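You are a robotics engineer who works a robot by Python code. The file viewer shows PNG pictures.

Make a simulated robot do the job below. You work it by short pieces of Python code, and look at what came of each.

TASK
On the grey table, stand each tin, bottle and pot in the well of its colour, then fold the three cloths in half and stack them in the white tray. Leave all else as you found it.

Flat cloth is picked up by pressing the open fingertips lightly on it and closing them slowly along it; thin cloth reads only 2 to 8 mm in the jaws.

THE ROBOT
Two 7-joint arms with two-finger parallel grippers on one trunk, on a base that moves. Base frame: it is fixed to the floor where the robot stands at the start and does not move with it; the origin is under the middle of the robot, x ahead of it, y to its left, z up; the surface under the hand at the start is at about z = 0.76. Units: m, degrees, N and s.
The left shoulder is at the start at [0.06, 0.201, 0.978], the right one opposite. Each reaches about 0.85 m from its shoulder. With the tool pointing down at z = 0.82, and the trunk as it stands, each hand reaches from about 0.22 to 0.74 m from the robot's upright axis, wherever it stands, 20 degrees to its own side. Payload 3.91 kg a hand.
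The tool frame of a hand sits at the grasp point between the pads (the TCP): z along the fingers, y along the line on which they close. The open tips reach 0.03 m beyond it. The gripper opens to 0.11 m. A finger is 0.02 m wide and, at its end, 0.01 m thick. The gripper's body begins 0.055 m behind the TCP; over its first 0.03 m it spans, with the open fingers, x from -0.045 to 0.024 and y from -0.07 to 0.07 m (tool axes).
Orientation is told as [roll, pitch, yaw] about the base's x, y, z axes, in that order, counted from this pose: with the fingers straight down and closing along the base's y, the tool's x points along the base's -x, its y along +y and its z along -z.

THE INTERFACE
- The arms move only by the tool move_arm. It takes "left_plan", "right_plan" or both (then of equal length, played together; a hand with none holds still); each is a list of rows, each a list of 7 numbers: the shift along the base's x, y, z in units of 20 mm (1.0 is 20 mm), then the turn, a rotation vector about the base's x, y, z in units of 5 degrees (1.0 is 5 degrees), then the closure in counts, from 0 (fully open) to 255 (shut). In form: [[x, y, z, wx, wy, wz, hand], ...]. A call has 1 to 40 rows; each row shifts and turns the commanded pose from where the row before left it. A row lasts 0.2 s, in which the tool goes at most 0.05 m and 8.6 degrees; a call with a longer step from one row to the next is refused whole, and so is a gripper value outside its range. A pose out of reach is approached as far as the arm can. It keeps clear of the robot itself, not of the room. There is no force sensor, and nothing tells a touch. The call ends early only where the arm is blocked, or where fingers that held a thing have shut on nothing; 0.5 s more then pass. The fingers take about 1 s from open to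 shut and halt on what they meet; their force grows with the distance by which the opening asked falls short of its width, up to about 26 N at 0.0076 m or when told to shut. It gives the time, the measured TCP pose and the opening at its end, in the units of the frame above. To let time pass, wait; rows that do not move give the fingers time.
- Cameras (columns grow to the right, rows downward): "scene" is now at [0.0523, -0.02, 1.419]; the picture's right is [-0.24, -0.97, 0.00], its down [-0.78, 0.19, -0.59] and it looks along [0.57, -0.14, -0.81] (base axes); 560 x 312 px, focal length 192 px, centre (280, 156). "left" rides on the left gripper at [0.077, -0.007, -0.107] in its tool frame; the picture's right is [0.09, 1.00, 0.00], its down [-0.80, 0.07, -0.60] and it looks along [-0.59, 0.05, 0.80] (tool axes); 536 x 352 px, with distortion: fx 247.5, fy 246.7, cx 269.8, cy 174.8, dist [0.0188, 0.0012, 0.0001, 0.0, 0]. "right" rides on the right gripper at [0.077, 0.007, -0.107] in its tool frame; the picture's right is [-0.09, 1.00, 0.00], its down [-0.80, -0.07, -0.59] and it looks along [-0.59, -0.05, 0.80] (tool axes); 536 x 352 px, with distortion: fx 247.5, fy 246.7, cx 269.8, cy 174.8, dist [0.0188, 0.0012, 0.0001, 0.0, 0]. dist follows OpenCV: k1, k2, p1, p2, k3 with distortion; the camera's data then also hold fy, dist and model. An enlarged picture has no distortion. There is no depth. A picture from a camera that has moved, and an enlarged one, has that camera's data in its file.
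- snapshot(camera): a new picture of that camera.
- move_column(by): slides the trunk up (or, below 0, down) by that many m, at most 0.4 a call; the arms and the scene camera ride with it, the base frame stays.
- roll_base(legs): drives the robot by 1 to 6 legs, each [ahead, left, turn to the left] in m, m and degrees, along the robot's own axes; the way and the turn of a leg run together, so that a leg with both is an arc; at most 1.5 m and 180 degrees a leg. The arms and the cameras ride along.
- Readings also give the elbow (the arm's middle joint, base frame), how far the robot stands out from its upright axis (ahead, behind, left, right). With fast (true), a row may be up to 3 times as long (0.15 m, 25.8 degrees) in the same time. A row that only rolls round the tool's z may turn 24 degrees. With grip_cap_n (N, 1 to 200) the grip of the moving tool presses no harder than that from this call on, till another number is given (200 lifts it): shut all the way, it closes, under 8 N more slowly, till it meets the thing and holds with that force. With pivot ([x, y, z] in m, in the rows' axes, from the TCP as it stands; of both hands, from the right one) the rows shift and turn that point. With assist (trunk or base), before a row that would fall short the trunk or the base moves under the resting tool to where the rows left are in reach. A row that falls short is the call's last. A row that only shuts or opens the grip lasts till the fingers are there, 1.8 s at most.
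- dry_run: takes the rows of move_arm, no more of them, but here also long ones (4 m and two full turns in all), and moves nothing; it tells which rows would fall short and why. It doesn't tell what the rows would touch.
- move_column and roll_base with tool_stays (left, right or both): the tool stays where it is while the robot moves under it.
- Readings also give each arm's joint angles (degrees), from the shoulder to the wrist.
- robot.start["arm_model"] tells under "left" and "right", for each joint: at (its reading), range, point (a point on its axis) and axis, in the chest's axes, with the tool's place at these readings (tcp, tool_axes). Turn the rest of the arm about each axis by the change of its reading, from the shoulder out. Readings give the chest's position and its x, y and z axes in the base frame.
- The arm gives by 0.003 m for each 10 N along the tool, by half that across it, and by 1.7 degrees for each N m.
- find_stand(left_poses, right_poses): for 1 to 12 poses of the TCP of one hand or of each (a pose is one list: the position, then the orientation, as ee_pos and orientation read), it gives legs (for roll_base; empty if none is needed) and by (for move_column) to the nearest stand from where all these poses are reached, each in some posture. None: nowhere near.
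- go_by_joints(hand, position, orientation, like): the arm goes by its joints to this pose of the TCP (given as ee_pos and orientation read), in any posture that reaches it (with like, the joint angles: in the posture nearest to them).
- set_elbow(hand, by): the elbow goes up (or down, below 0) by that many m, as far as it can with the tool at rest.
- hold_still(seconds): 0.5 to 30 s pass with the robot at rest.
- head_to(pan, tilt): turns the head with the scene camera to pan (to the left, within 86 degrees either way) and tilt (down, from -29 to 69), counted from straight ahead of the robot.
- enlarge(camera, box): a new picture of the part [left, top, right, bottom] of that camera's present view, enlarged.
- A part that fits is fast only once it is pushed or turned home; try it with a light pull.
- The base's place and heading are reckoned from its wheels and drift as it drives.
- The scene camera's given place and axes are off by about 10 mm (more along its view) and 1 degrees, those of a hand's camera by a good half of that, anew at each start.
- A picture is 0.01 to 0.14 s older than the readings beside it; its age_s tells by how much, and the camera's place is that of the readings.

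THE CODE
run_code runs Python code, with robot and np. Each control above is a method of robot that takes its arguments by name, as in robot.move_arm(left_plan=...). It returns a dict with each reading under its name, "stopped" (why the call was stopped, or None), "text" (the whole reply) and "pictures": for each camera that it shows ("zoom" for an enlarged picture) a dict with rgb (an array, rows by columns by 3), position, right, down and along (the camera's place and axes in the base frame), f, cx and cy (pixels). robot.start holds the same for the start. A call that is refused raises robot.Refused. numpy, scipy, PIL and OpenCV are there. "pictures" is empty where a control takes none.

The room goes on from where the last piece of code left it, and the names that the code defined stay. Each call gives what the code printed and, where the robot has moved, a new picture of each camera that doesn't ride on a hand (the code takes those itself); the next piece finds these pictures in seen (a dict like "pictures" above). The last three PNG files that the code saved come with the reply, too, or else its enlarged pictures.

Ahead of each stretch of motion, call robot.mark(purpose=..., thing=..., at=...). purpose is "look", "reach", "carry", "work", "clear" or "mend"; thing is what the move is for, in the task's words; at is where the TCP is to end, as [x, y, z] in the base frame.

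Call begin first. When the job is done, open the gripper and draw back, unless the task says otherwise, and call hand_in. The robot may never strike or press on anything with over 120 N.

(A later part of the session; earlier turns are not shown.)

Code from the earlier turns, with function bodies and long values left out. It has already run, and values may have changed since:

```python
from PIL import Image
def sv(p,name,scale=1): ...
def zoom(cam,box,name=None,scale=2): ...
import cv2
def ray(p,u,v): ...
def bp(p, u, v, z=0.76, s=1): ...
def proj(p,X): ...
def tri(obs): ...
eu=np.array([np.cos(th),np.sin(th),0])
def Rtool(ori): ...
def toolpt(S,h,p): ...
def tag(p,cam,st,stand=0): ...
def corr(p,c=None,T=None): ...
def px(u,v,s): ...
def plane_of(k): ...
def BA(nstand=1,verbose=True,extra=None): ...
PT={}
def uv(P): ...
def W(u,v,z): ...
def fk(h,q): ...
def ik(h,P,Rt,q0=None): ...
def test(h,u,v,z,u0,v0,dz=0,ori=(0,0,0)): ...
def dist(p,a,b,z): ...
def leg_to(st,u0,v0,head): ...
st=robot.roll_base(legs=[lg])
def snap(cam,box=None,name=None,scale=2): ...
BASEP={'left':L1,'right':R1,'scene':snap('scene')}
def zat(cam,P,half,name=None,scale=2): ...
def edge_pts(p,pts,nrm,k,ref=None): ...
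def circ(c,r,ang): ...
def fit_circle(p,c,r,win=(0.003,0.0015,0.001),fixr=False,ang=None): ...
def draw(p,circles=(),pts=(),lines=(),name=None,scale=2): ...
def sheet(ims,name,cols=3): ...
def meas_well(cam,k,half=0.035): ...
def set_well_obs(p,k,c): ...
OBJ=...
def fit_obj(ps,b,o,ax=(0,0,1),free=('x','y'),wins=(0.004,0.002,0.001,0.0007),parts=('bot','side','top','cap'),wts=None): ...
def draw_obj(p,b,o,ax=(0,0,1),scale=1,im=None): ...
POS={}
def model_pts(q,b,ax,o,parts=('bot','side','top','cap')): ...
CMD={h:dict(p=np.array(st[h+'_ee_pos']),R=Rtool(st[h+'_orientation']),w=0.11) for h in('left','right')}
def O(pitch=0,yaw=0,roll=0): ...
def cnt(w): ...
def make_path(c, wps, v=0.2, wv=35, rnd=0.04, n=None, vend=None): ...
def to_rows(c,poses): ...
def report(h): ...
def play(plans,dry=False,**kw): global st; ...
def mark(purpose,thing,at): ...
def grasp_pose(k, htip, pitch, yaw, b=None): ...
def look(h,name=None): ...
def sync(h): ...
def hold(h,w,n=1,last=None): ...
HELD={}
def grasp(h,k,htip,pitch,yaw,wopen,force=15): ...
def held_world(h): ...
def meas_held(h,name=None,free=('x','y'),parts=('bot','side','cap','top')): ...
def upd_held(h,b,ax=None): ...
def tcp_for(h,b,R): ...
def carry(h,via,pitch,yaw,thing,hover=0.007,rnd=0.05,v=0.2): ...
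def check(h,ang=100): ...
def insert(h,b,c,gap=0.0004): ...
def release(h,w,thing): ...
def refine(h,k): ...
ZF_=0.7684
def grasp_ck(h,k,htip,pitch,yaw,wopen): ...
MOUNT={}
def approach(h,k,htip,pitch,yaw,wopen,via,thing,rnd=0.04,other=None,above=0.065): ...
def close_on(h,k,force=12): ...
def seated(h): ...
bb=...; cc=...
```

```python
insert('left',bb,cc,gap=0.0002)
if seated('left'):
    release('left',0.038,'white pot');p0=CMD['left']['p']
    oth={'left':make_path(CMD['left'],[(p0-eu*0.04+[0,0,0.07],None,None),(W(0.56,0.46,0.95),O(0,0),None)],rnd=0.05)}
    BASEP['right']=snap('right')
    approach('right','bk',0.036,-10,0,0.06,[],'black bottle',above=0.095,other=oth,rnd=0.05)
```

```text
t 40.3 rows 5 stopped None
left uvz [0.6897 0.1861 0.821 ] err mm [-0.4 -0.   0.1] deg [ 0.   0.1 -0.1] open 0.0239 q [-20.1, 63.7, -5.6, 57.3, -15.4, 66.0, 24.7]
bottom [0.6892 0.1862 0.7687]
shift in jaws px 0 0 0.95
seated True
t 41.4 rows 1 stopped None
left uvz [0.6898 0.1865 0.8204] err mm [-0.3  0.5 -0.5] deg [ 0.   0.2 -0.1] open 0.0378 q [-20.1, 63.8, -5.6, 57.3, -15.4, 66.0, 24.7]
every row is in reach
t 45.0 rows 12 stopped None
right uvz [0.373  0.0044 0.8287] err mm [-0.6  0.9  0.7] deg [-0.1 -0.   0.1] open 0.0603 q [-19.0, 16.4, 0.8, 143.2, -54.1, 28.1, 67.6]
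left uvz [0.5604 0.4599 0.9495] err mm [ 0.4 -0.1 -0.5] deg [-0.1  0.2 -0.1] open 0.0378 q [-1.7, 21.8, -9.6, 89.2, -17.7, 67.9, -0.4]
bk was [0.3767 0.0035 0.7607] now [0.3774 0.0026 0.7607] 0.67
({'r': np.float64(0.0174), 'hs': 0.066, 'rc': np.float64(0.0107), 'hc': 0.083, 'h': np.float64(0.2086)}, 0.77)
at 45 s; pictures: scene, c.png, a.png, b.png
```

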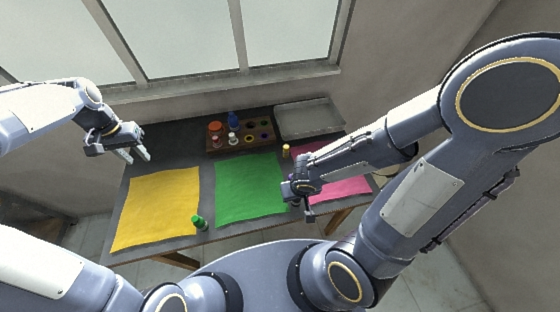

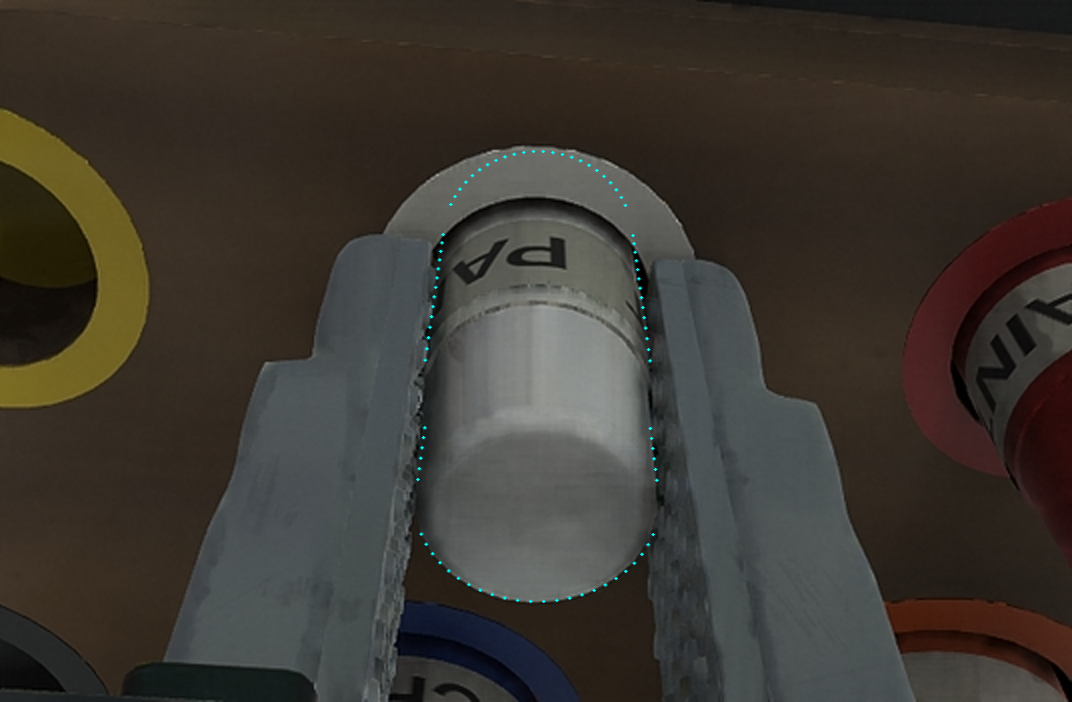

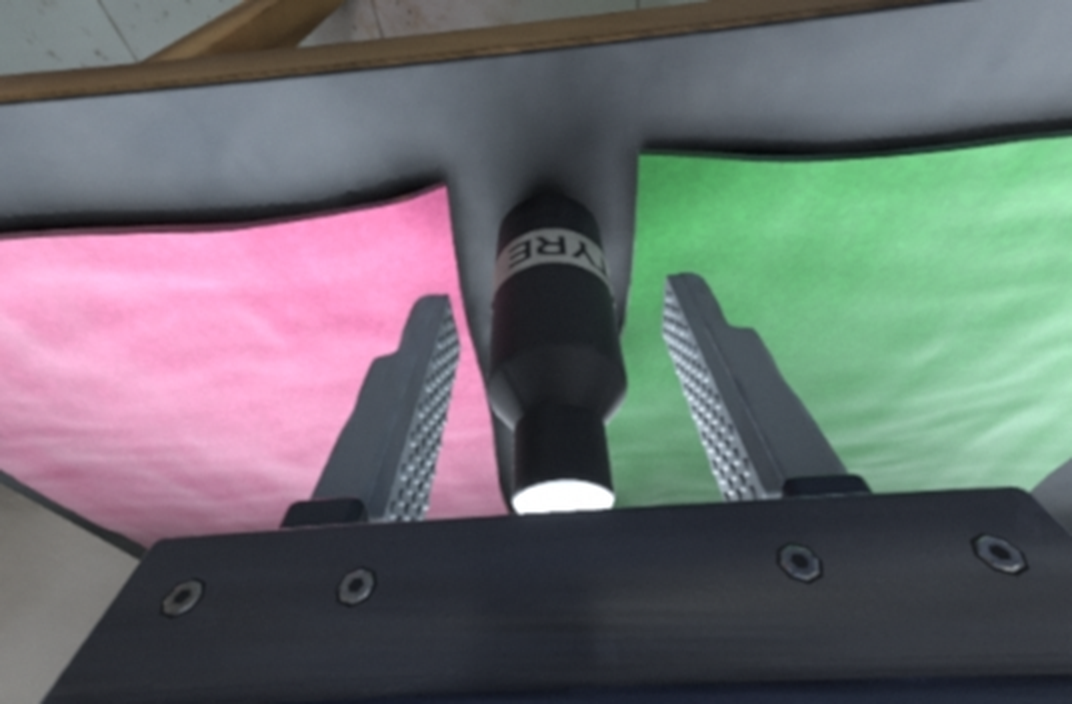

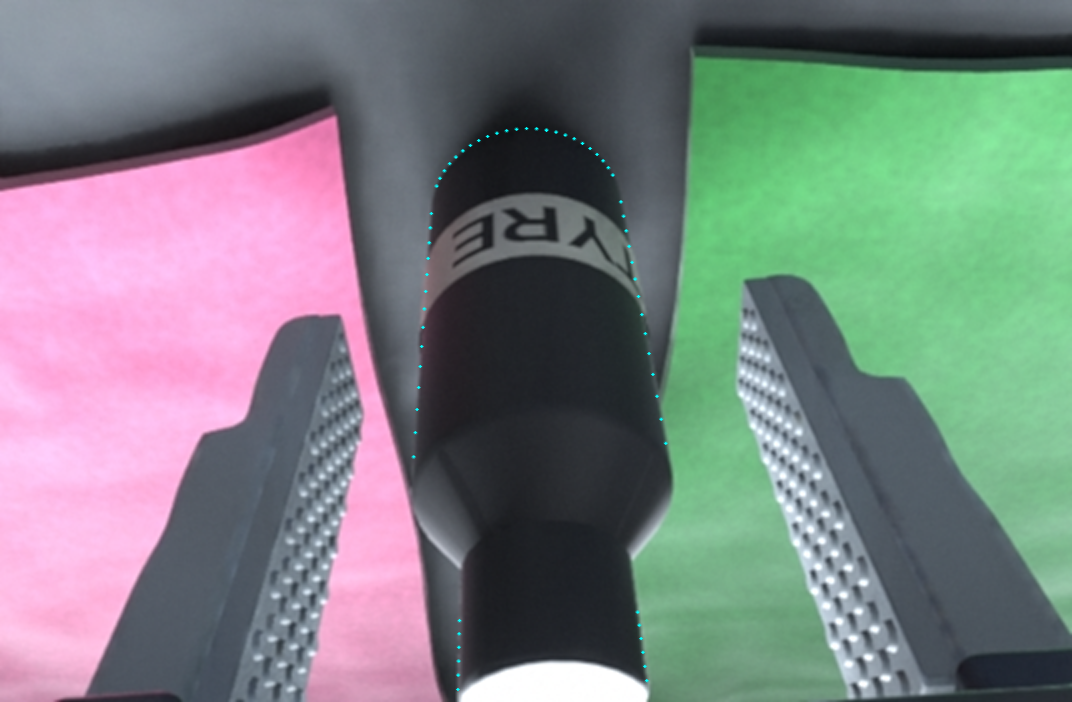

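```python
def close_on(h,k,force=12):
    sync(h);c=CMD[h];y=c['R'][:,1];dy=(POS[k]-c['p'])@y
    ps=[(c['p']+y*dy,c['R'],0)]*2 if abs(dy)>0.0012 else hold(h,0,1)
    play({h:ps},grip_cap_n=force);sync(h)
    Rm=Rtool(st[h+'_orientation']);b=Rm.T@(POS[k]-CMD[h]['p']);print('base in tool',b);b[1]=0
    HELD[h]=dict(k=k,b=b,ax=Rm.T@np.array([0,0,1.]));look(h)
    p,b,ax,im=meas_held(h,'c.png')
    ok=abs(st[h+'_opening']-2*OBJ[k]['r'])<0.004 and np.linalg.norm(b-held_world(h)[0])<0.003
    if ok: upd_held(h,b)
    return ok
OBJ['bk'].update(r=0.0175)
if close_on('right','bk',15):
    carry('right',[(0.379,0.005,0.845,0),(0.62,0.09,0.845,0),(0.766,0.1024,0.825,0)],-10,0,'black bottle',rnd=0.035)
    bb,cc=check('right');HELD['right']['ref']=BASEP['right']
```

```text
t 45.9 rows 2 stopped None
right uvz [0.3732 0.002  0.8284] err mm [ 0.2 -0.5 -0.3] deg [-0.1  0.2  0.1] open 0.0451 q [-18.4, 16.2, 0.7, 143.1, -53.8, 28.1, 66.7]
base in tool [0.0074 0.0006 0.0674]
held: pred [0.3774 0.0019 0.7607] meas [0.3762 0.002  0.7607] tilt deg [-0. -0.] 0.53
at 46 s; pictures: scene, c.png
```

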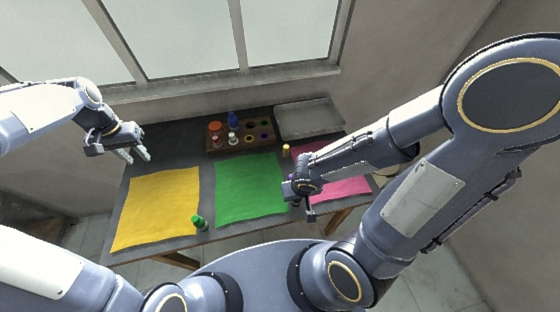

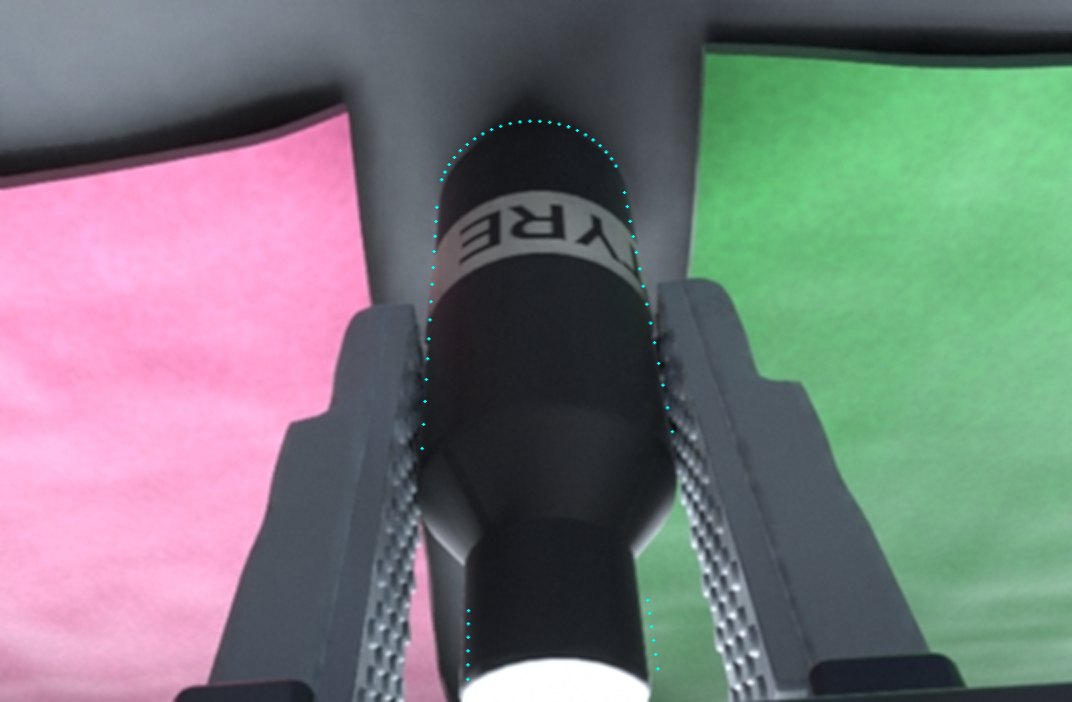

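```python
def refresh(h):
    p=BASEP[h];M=np.stack([p['right'],p['down'],p['along']],1);Rm=Rtool(st[h+'_orientation'])
    pos=p['position']-Rm@MOUNT[h][0];print('refresh mm',(uv(pos-np.array(st[h+'_ee_pos']))*1000).round(1));st[h+'_ee_pos']=list(pos)
look('right');refresh('right')
p,b,ax,im=meas_held('right','c.png');upd_held('right',b)
carry('right',[(0.379,0.005,0.845,0),(0.62,0.09,0.845,0),(0.766,0.1024,0.825,0)],-10,0,'black bottle',rnd=0.035)
bb,cc=check('right');HELD['right']['ref']=BASEP['right']
```

```text
refresh mm [-0.8  0.1  0.8]
held: pred [0.3767 0.002  0.7615] meas [0.3756 0.0019 0.7615] tilt deg [-0. -0.] 0.63
every row is in reach
t 50.3 rows 15 stopped None
right uvz [0.7643 0.1023 0.8605] err mm [ 0.6 -0.3 -0. ] deg [-0.3 -0.1  0. ] open 0.0344 q [-14.5, 67.6, 6.4, 41.4, -30.2, 69.5, 25.0]
held: pred [0.7678 0.1018 0.7928] meas [0.7689 0.102  0.7928] tilt deg [-0.3  0.2] 0.62
held: pred [0.7678 0.1018 0.7928] meas [0.7686 0.1021 0.7928] tilt deg [1.4 0.1] 0.79
well [0.7664 0.1031 0.7858] 0.98 prior [0.7671 0.1024 0.7858] need mm [-2.5  1.1 -7. ]
   w_gr offset mm [-0.5 -0.1  0. ] 0.0233 1.0
   w_bl offset mm [-0.3  1.8  0. ] 0.029 0.68
at 50 s; pictures: scene, c.png, a.png, b.png
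```

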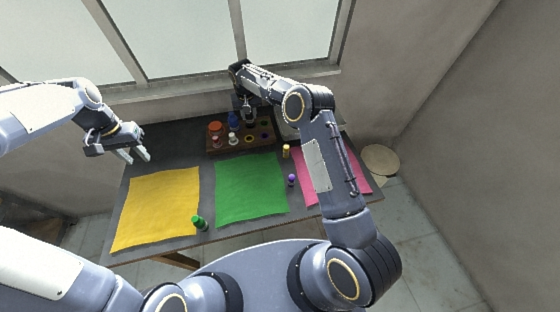

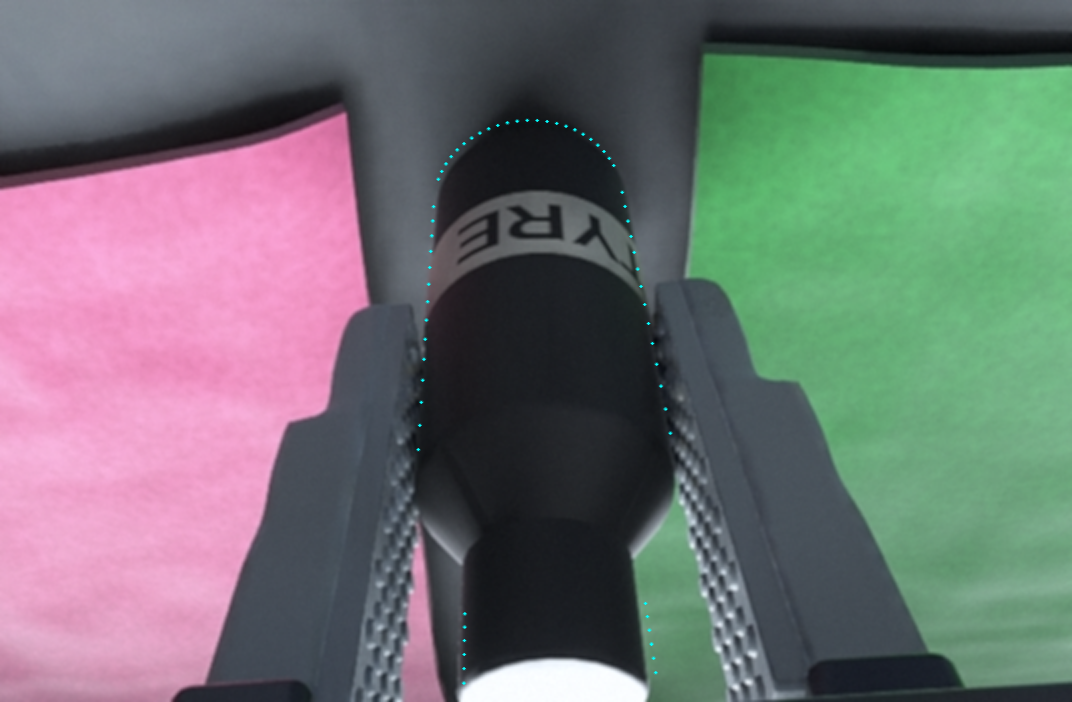

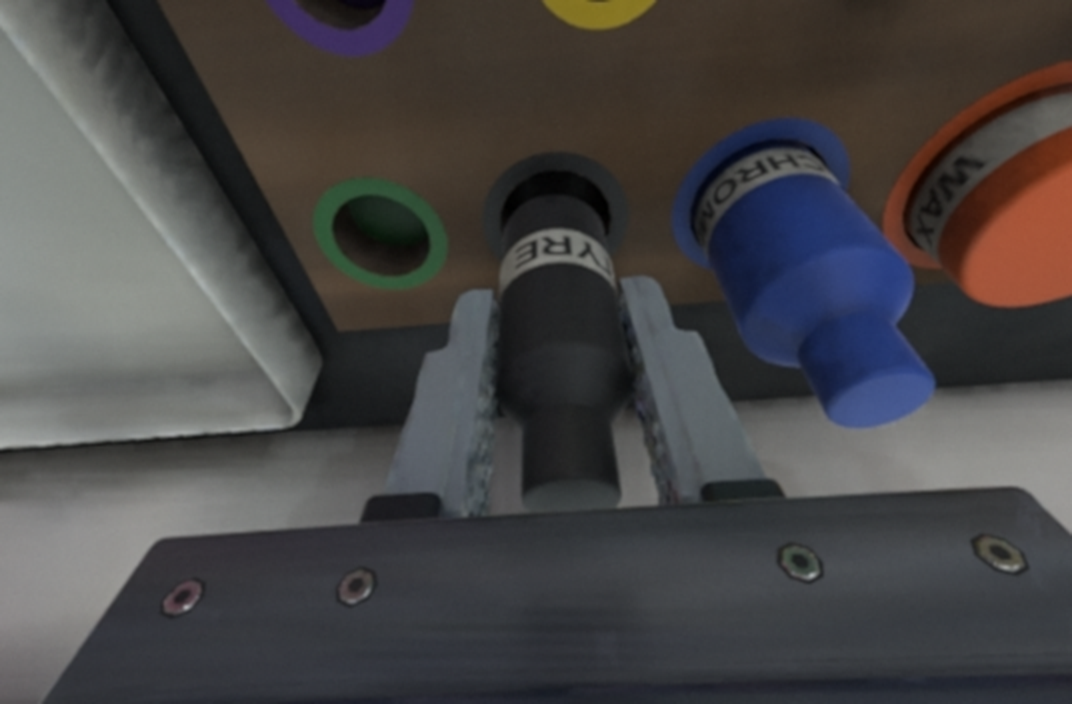

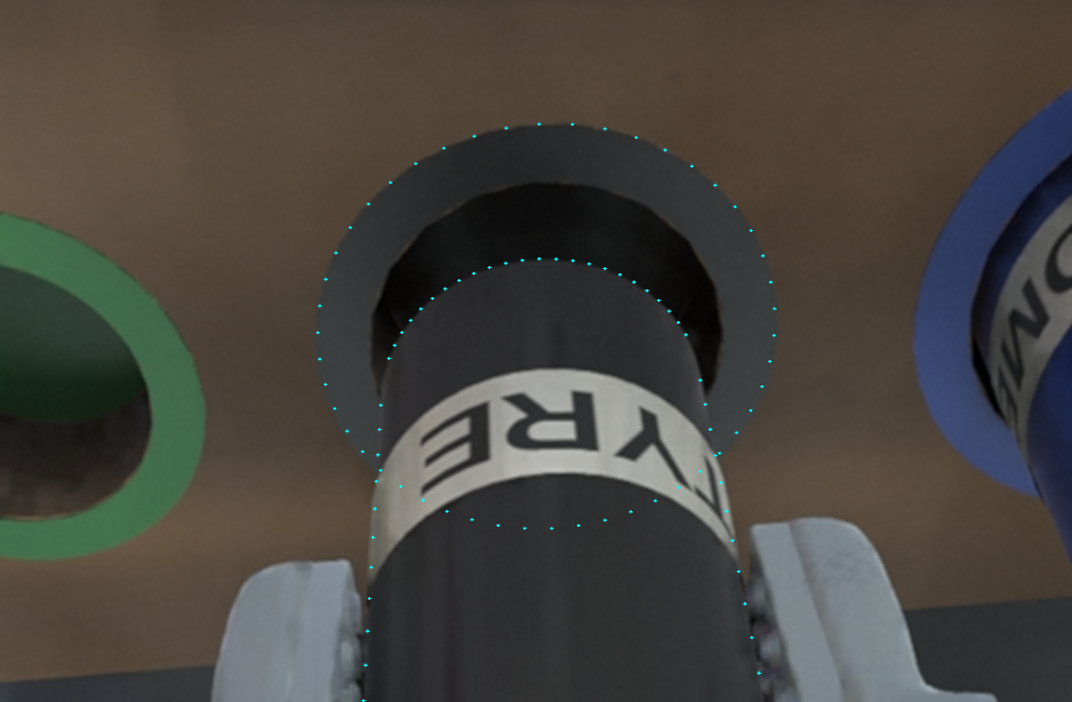

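```python
def insert(h,b,c,gap=0.0004):
    sync(h);d=np.r_[(c-b)[:2],0];p=CMD[h]['p'];dz=ZF_+gap-b[2]
    ps=make_path(CMD[h],[(p+d+[0,0,-0.002],None,None),(p+d+[0,0,dz],None,None)],v=0.045,rnd=0.0015)
    play({h:ps});look(h,'a.png')
    bb,ax=held_world(h);o=OBJ[HELD[h]['k']];pz=zat(h,bb+[0,0,o['h']*0.5],max(0.04,o['h']*0.55))
    Image.fromarray(draw_obj(pz,bb,o,ax,2)).save('b.png');print('bottom',uv(bb))
insert('right',bb,cc,gap=0.0002)
if seated('right'):
    release('right',0.045,'black bottle');p0=CMD['right']['p']
    OBJ['gr'].update(r=0.015)
    approach('right','gr',0.032,-10,35,0.055,[(p0-eu*0.05+[0,0,0.05],None,None),(W(0.55,0.18,0.92),O(-10,15),0.055)],'green bottle',above=0.085,rnd=0.045)
```

```text
t 51.6 rows 6 stopped None
right uvz [0.7615 0.1031 0.8369] err mm [-0.3 -0.2  0.6] deg [-0.3 -0.   0. ] open 0.0344 q [-13.9, 68.4, 5.9, 44.0, -30.4, 66.1, 26.0]
bottom [0.7649 0.1026 0.7692]
shift in jaws px 0 0 0.91
seated True
t 52.5 rows 1 stopped None
right uvz [0.761  0.1031 0.8354] err mm [-0.8 -0.2 -0.9] deg [-0.1 -0.   0.1] open 0.0445 q [-13.8, 68.4, 6.0, 44.2, -30.3, 65.8, 25.9]
every row is in reach
t 56.4 rows 17 stopped None
right uvz [0.3622 0.3162 0.8247] err mm [-0.1  0.5  0.7] deg [-0.3 -0.1 -0.1] open 0.0542 q [-50.8, 51.8, 13.8, 105.2, -41.1, 40.4, 59.0]
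gr was [0.3649 0.3174 0.7607] now [0.3652 0.3166 0.7607] 0.84
({'r': np.float64(0.0152), 'hs': 0.06, 'rc': np.float64(0.0109), 'hc': 0.075, 'h': np.float64(0.4294)}, 0.79)
at 56 s; pictures: scene, c.png, a.png, b.png
```

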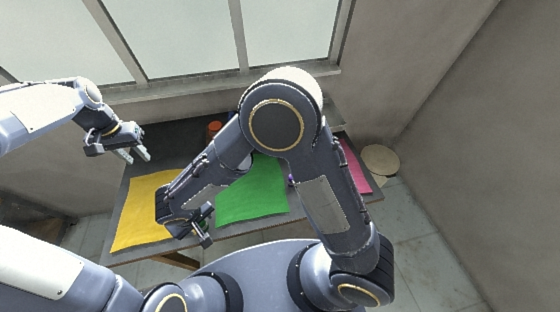

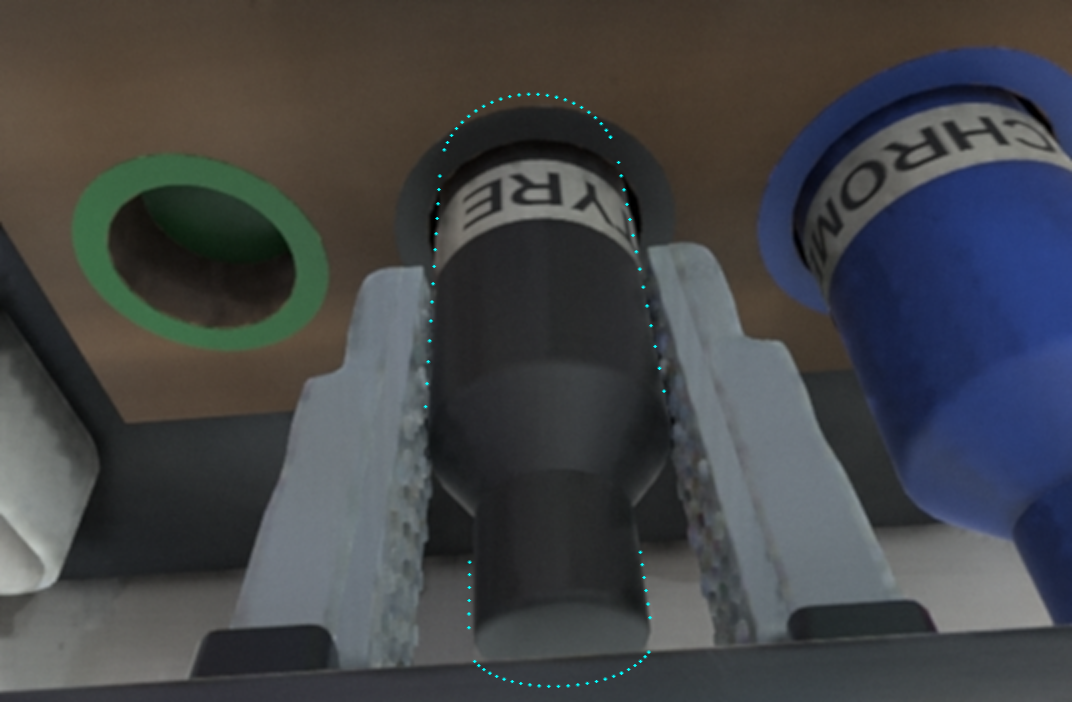

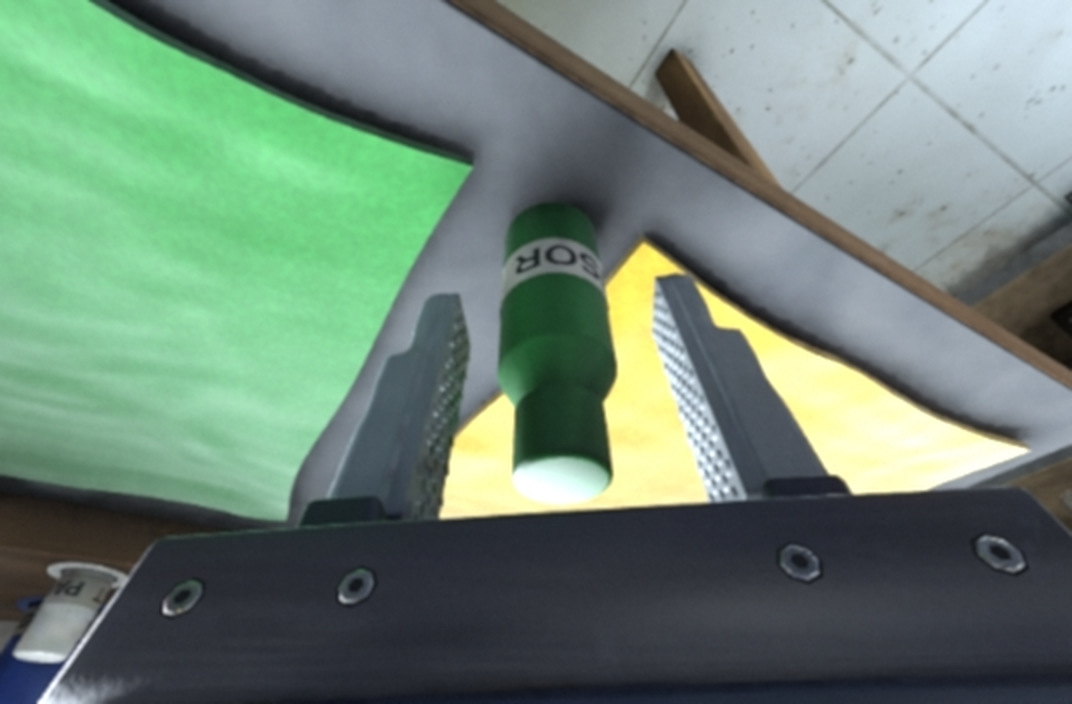

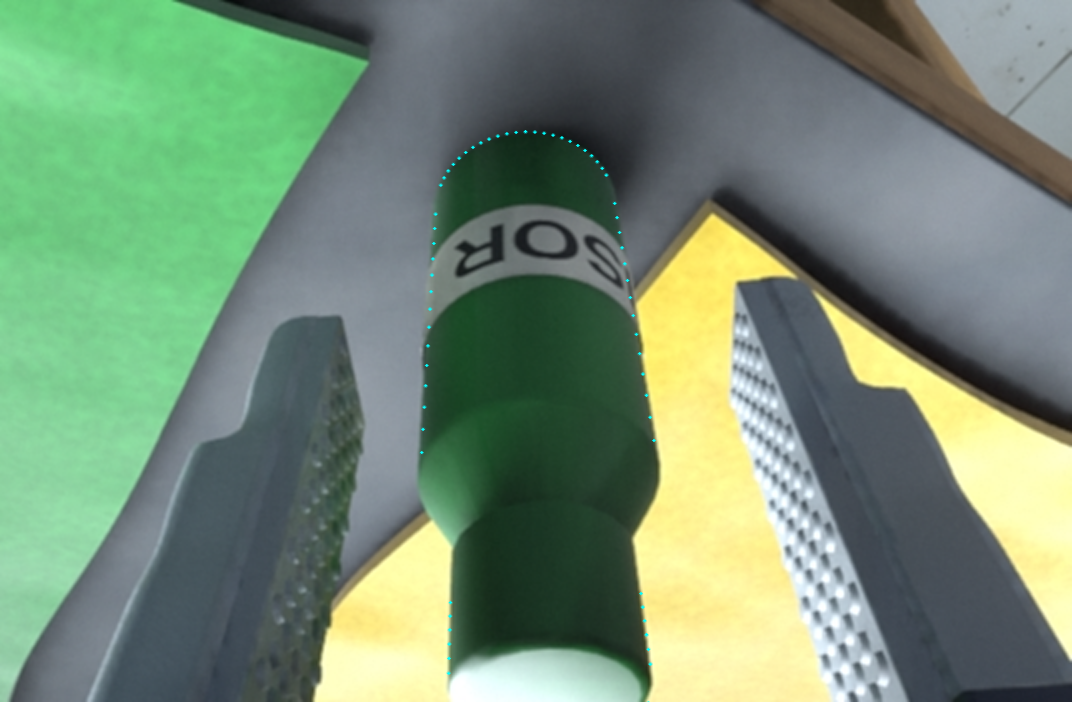

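```python
def close_on(h,k,force=12):
    sync(h);c=CMD[h];y=c['R'][:,1];dy=(POS[k]-c['p'])@y
    ps=[(c['p']+y*dy,c['R'],c['w']),(c['p']+y*dy,c['R'],0)] if abs(dy)>0.0015 else hold(h,0,1)
    play({h:ps},grip_cap_n=force);sync(h)
    Rm=Rtool(st[h+'_orientation']);b=Rm.T@(POS[k]-CMD[h]['p']);print('base in tool',b);b[1]=0
    HELD[h]=dict(k=k,b=b,ax=Rm.T@np.array([0,0,1.]));look(h)
    p,b,ax,im=meas_held(h,'c.png')
    ok=abs(st[h+'_opening']-2*OBJ[k]['r'])<0.004 and np.linalg.norm(b-held_world(h)[0])<0.003
    if ok: upd_held(h,b)
    return ok
PT['w_gr']=PT['w_gr']+W(-0.0006,0.0003,0)
if close_on('right','gr',15):
    carry('right',[(0.37,0.313,0.815,35),(0.65,0.043,0.825,0),(0.766,0.0405,0.817,0)],-10,0,'green bottle',rnd=0.04)
    bb,cc=check('right');HELD['right']['ref']=BASEP['right']
```

```text
t 58.5 rows 1 stopped None
right uvz [0.3619 0.3159 0.8251] err mm [-0.3 -0.2  0.4] deg [-0.1  0.2 -0.1] open 0.0296 q [-50.5, 51.6, 13.9, 105.3, -40.9, 40.2, 58.8]
base in tool [ 0.0079 -0.0013  0.064 ]
held: pred [0.3644 0.3177 0.7607] meas [0.3641 0.3177 0.7607] tilt deg [-0. -0.] 0.66
every row is in reach
t 62.3 rows 17 stopped None
right uvz [0.765  0.0398 0.8566] err mm [ 1.4 -0.7 -0.6] deg [0.1 0.  0.2] open 0.0294 q [-8.3, 63.1, 7.1, 47.0, -30.3, 66.5, 20.4]
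held: pred [0.768  0.0401 0.7922] meas [0.7674 0.0399 0.7922] tilt deg [-0.2 -0.1] 0.69
held: pred [0.768  0.0401 0.7922] meas [0.7672 0.0399 0.7922] tilt deg [ 1.4 -0.1] 0.83
well [0.7665 0.041  0.7858] 0.97 prior [0.7666 0.0406 0.7858] need mm [-0.9  1.1 -6.4]
   w_bk offset mm [-0.1  1.3  0. ] 0.0259 0.74
at 62 s; pictures: scene, c.png, a.png, b.png
```

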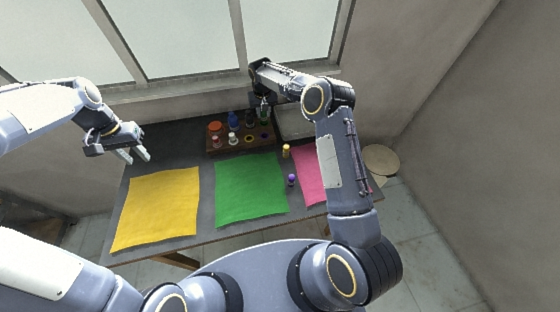

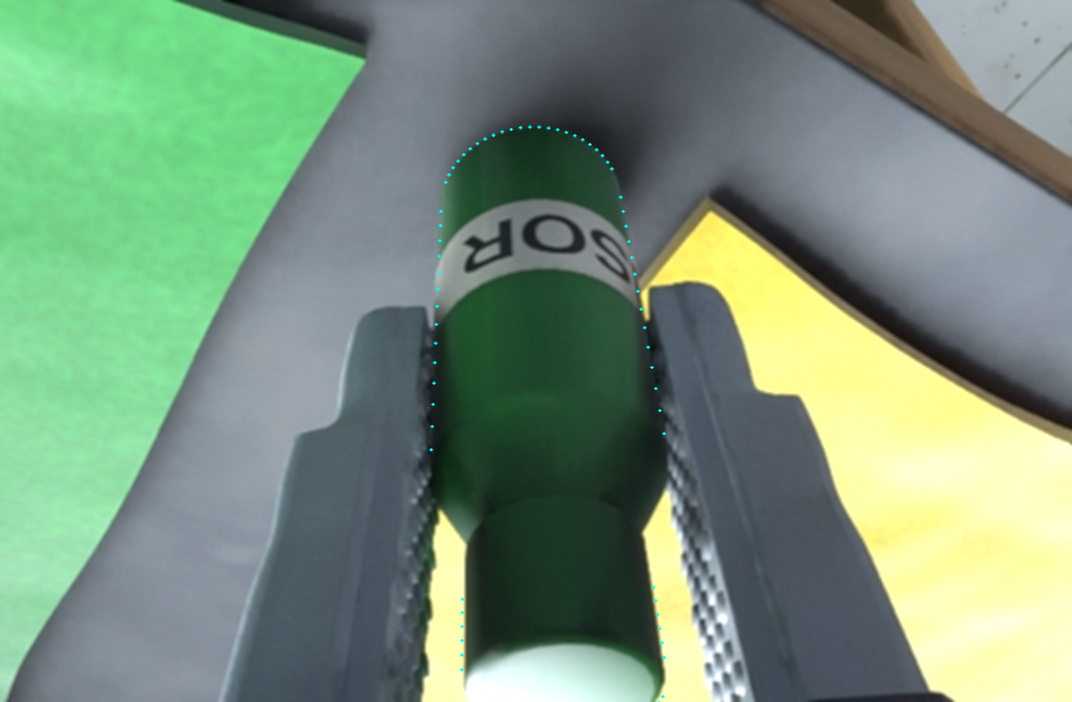

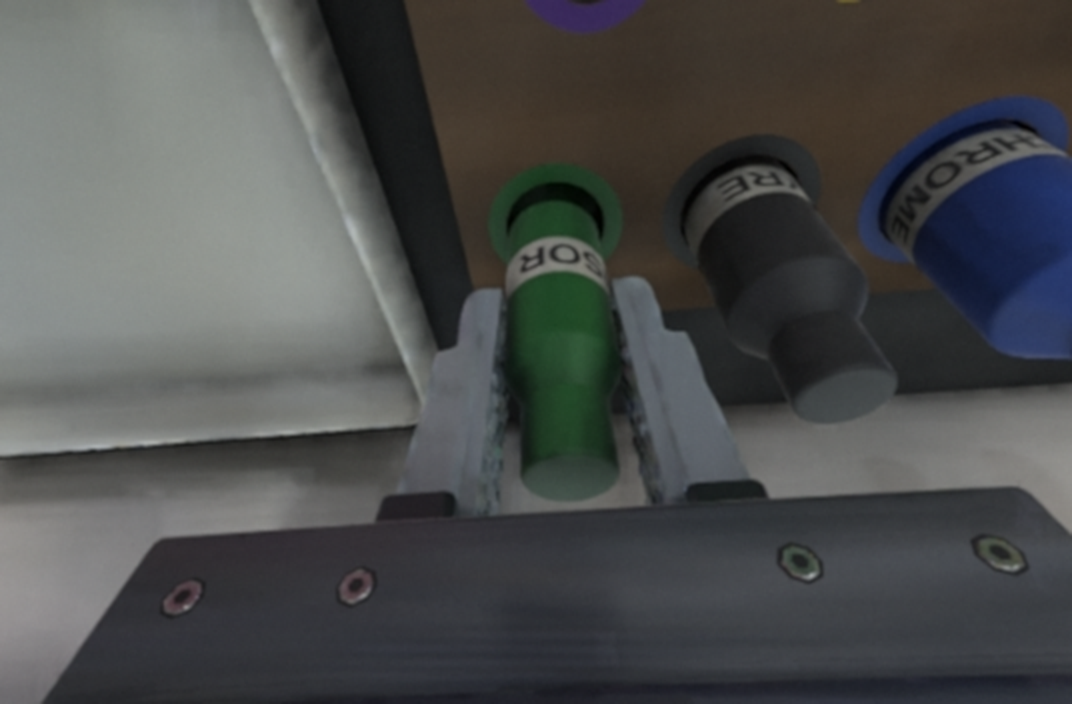

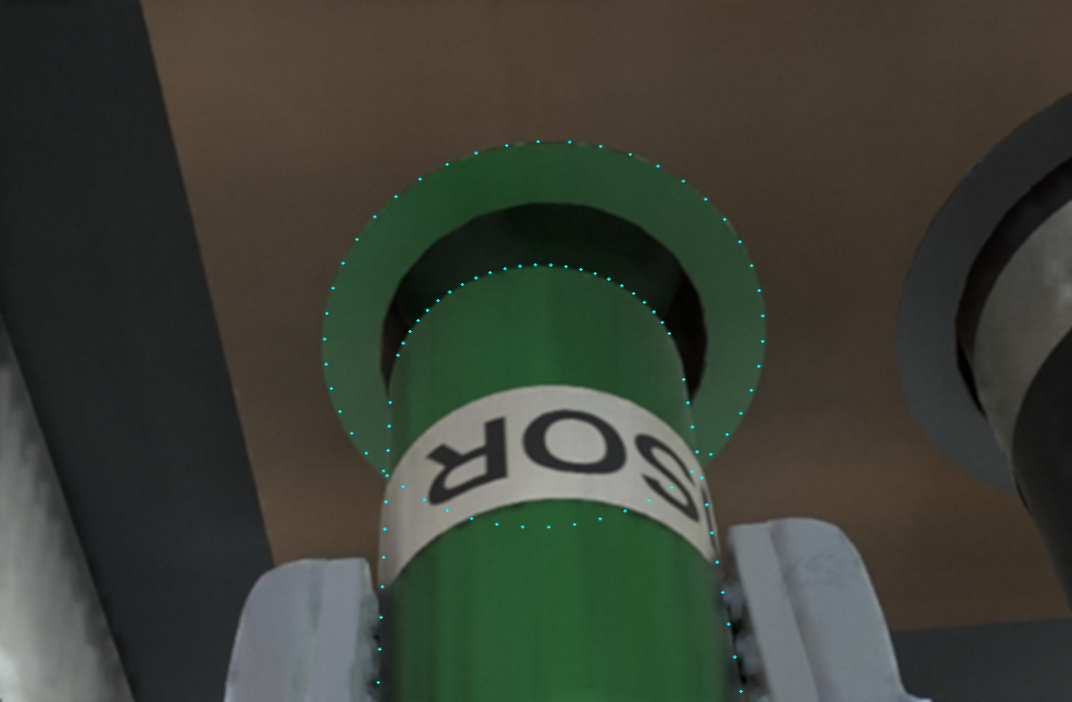

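```python
TRAYP=[BASEP['right']]
insert('right',bb,cc,gap=0.0003)
if seated('right'):
    release('right',0.040,'green bottle');p0=CMD['right']['p']
    approach('right','ye',0.022,0,0,0.048,[(p0-eu*0.05+[0,0,0.04],None,None)],'yellow pot',above=0.07,rnd=0.04)
```

```text
t 63.9 rows 6 stopped None
right uvz [0.7635 0.0411 0.8331] err mm [-0.7  0.3 -0. ] deg [0.1 0.  0.2] open 0.0294 q [-7.8, 64.4, 6.6, 48.8, -30.6, 63.4, 21.1]
bottom [0.7665 0.0414 0.7687]
shift in jaws px 1 0 0.97
seated True
t 64.8 rows 1 stopped None
right uvz [0.7639 0.0414 0.8335] err mm [-0.2  0.5  0.4] deg [-0.   0.1  0.2] open 0.0395 q [-7.8, 64.5, 6.6, 48.4, -30.5, 63.7, 21.0]
every row is in reach
t 67.0 rows 9 stopped None
right uvz [ 0.5821 -0.015   0.8127] err mm [-0.5 -0.3  0. ] deg [0.1 0.1 0.1] open 0.0477 q [-2.4, 41.6, 5.3, 94.8, -30.8, 50.4, 27.4]
ye was [ 0.5826 -0.0147  0.7607] now [ 0.5829 -0.0143  0.7607] 0.8
({'r': np.float64(0.0126), 'hs': 0.038, 'rc': np.float64(0.0117), 'hc': 0.042, 'h': np.float64(0.0602)}, 0.97)
at 67 s; pictures: scene, c.png, a.png, b.png
```

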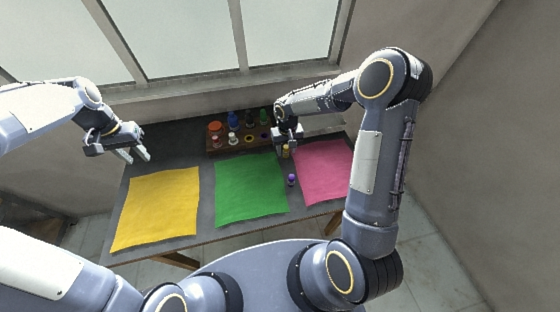

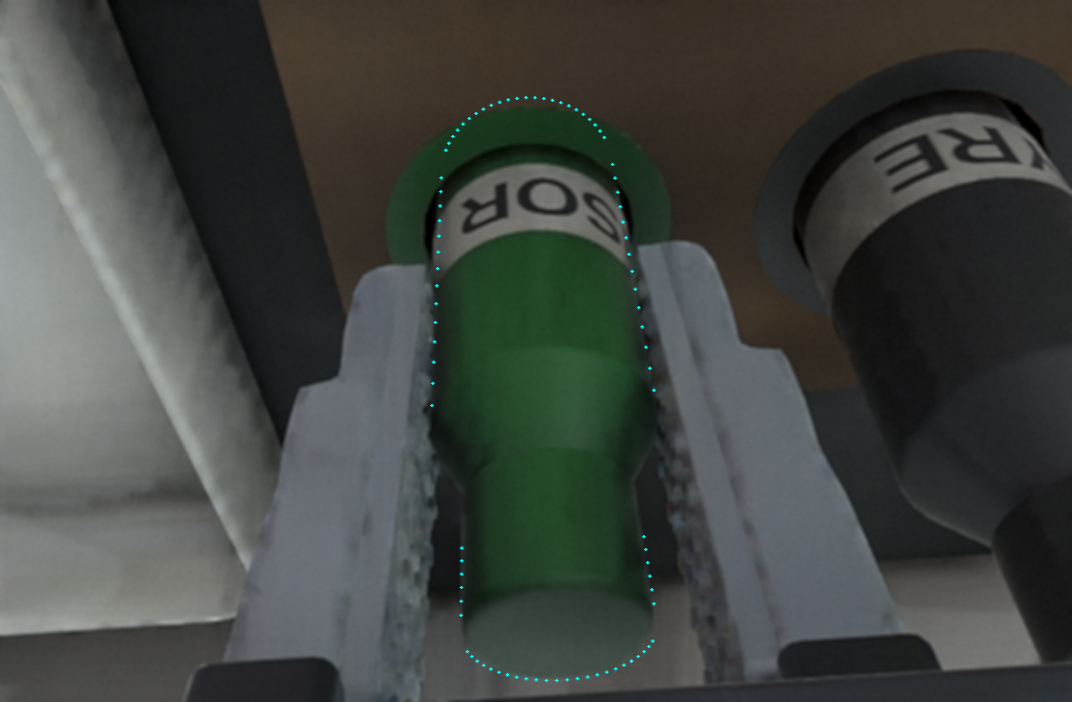

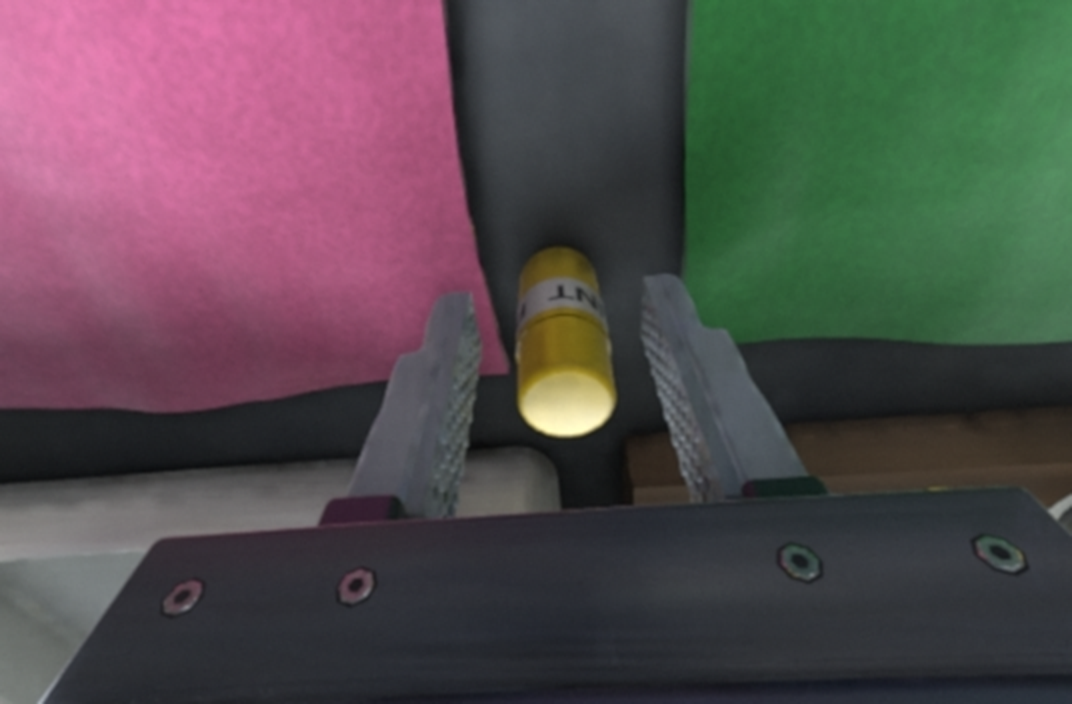

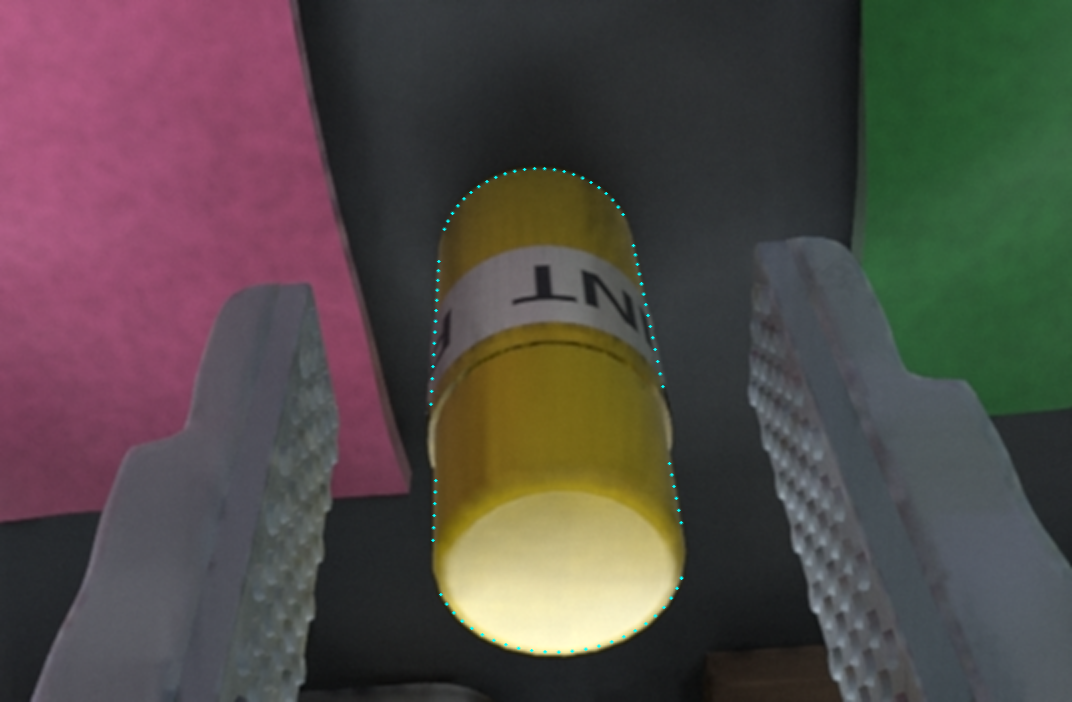

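```python
if close_on('right','ye'):
    carry('right',[(0.586,-0.01,0.812,0),(0.689,0.118,0.818,0)],0,0,'yellow pot',rnd=0.035)
    bb,cc=check('right');HELD['right']['ref']=BASEP['right']
```

```text
t 68.7 rows 1 stopped None
right uvz [ 0.5821 -0.0145  0.8133] err mm [0.1 0.4 0.6] deg [0.1 0.  0.2] open 0.0241 q [-2.5, 41.6, 5.2, 94.8, -30.8, 50.4, 27.3]
base in tool [-0.0008  0.0001  0.0526]
held: pred [ 0.5829 -0.0144  0.7607] meas [ 0.5831 -0.0144  0.7607] tilt deg [-0.  0.] 0.83
every row is in reach
t 70.9 rows 9 stopped None
right uvz [0.689  0.1196 0.8449] err mm [ 0.2 -0.  -0.5] deg [-0.   0.1  0.2] open 0.0241 q [-15.6, 62.2, 7.1, 56.1, -26.7, 71.0, 29.7]
held: pred [0.69   0.1197 0.7923] meas [0.6899 0.1195 0.7923] tilt deg [0.1 0.1] 0.86
held: pred [0.69   0.1197 0.7923] meas [0.6898 0.1196 0.7923] tilt deg [ 0.9 -0.4] 0.89
well [0.689  0.1199 0.7858] 1.0 prior [0.6899 0.1197 0.7858] need mm [-0.9  0.4 -6.4]
   w_pu offset mm [-0.3 -0.2  0. ] 0.0203 1.0
   w_wh offset mm [-0.2  1.   0. ] 0.0203 0.75
   w_bk offset mm [-0.2  0.4  0. ] 0.0258 0.57
at 71 s; pictures: scene, c.png, a.png, b.png
```

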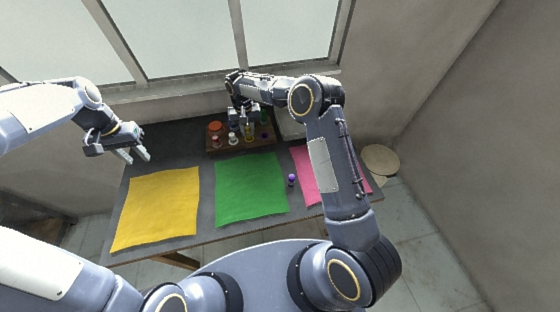

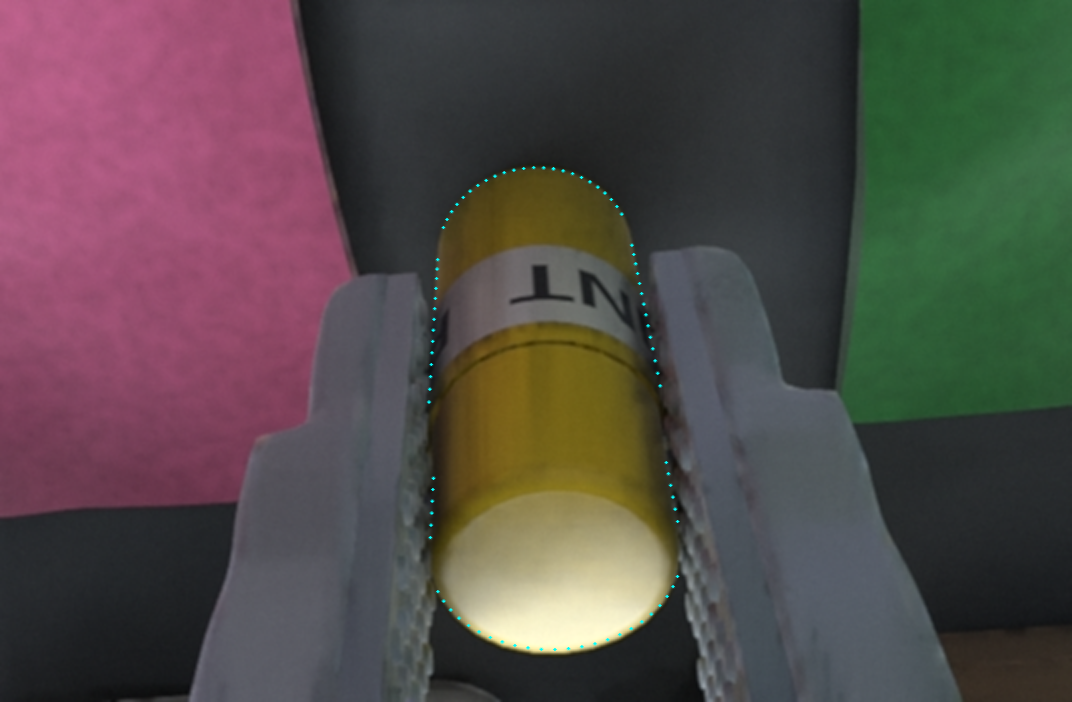

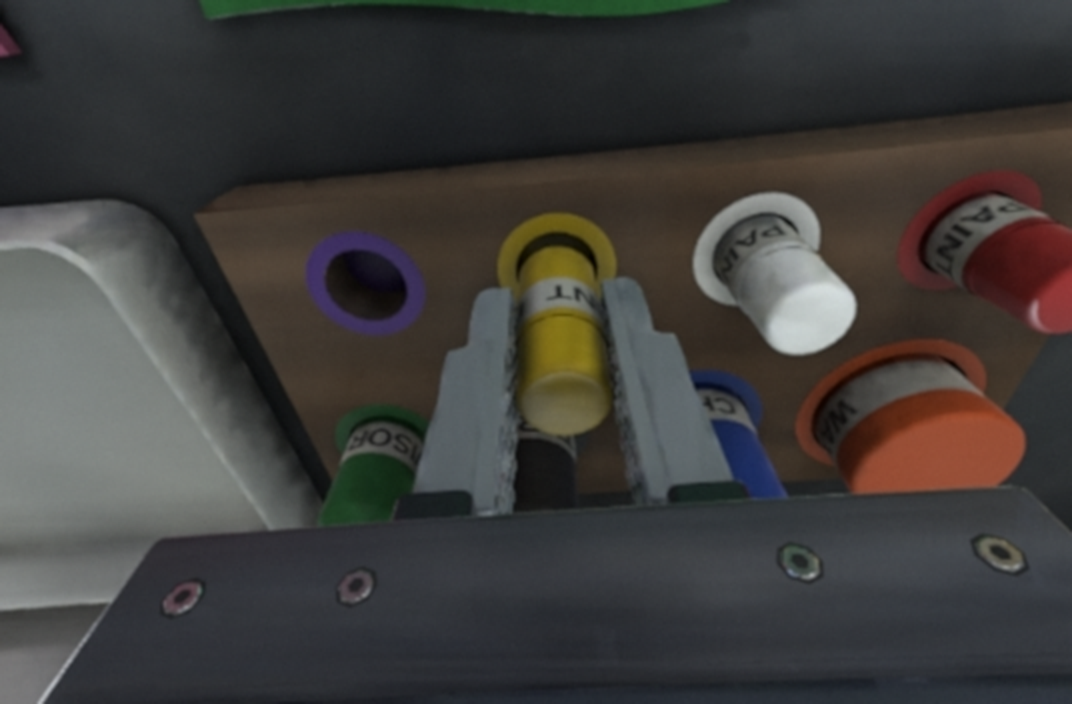

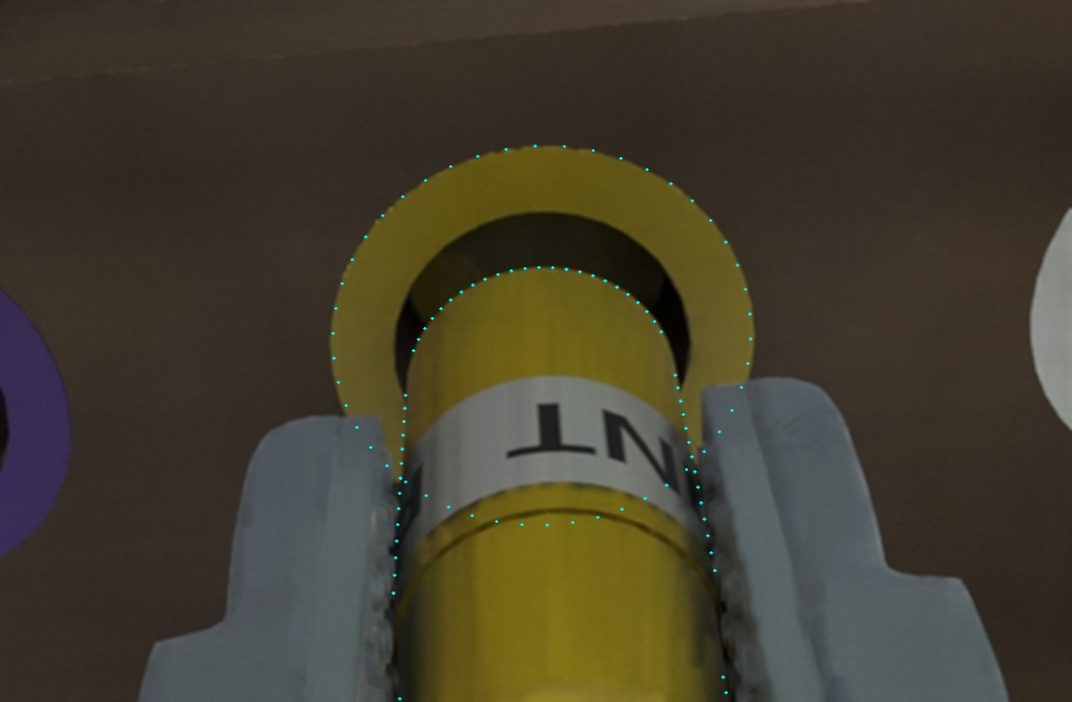

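```python
TRAYP.append(BASEP['right'])
insert('right',bb,cc,gap=0.0003)
if seated('right'):
    release('right',0.038,'yellow pot');p0=CMD['right']['p']
    approach('right','pu',0.022,0,0,0.048,[(p0-eu*0.04+[0,0,0.045],None,None)],'purple pot',above=0.07,rnd=0.04)
```

```text
t 72.3 rows 6 stopped None
right uvz [0.6887 0.1194 0.8214] err mm [ 0.6 -0.5  0.1] deg [-0.   0.1  0.2] open 0.0241 q [-15.0, 63.8, 6.6, 57.2, -27.0, 68.2, 30.1]
bottom [0.6896 0.1195 0.7688]
shift in jaws px 0 0 0.93
seated True
t 73.1 rows 1 stopped None
right uvz [0.6887 0.1203 0.8216] err mm [0.6 0.3 0.3] deg [-0.   0.2  0.2] open 0.038 q [-15.1, 63.9, 6.6, 57.0, -27.0, 68.3, 30.1]
every row is in reach
t 75.9 rows 12 stopped None
right uvz [0.4479 0.0004 0.8126] err mm [-0.9 -0.4 -0.1] deg [0.1 0.2 0.2] open 0.0462 q [-9.5, 28.6, 2.1, 123.2, -34.8, 37.8, 40.5]
pu was [0.4488 0.0008 0.7607] now [0.4492 0.0007 0.7607] 0.95
({'r': np.float64(0.0124), 'hs': 0.038, 'rc': np.float64(0.0114), 'hc': 0.042, 'h': np.float64(0.0605)}, 0.95)
at 76 s; pictures: scene, c.png, a.png, b.png
```

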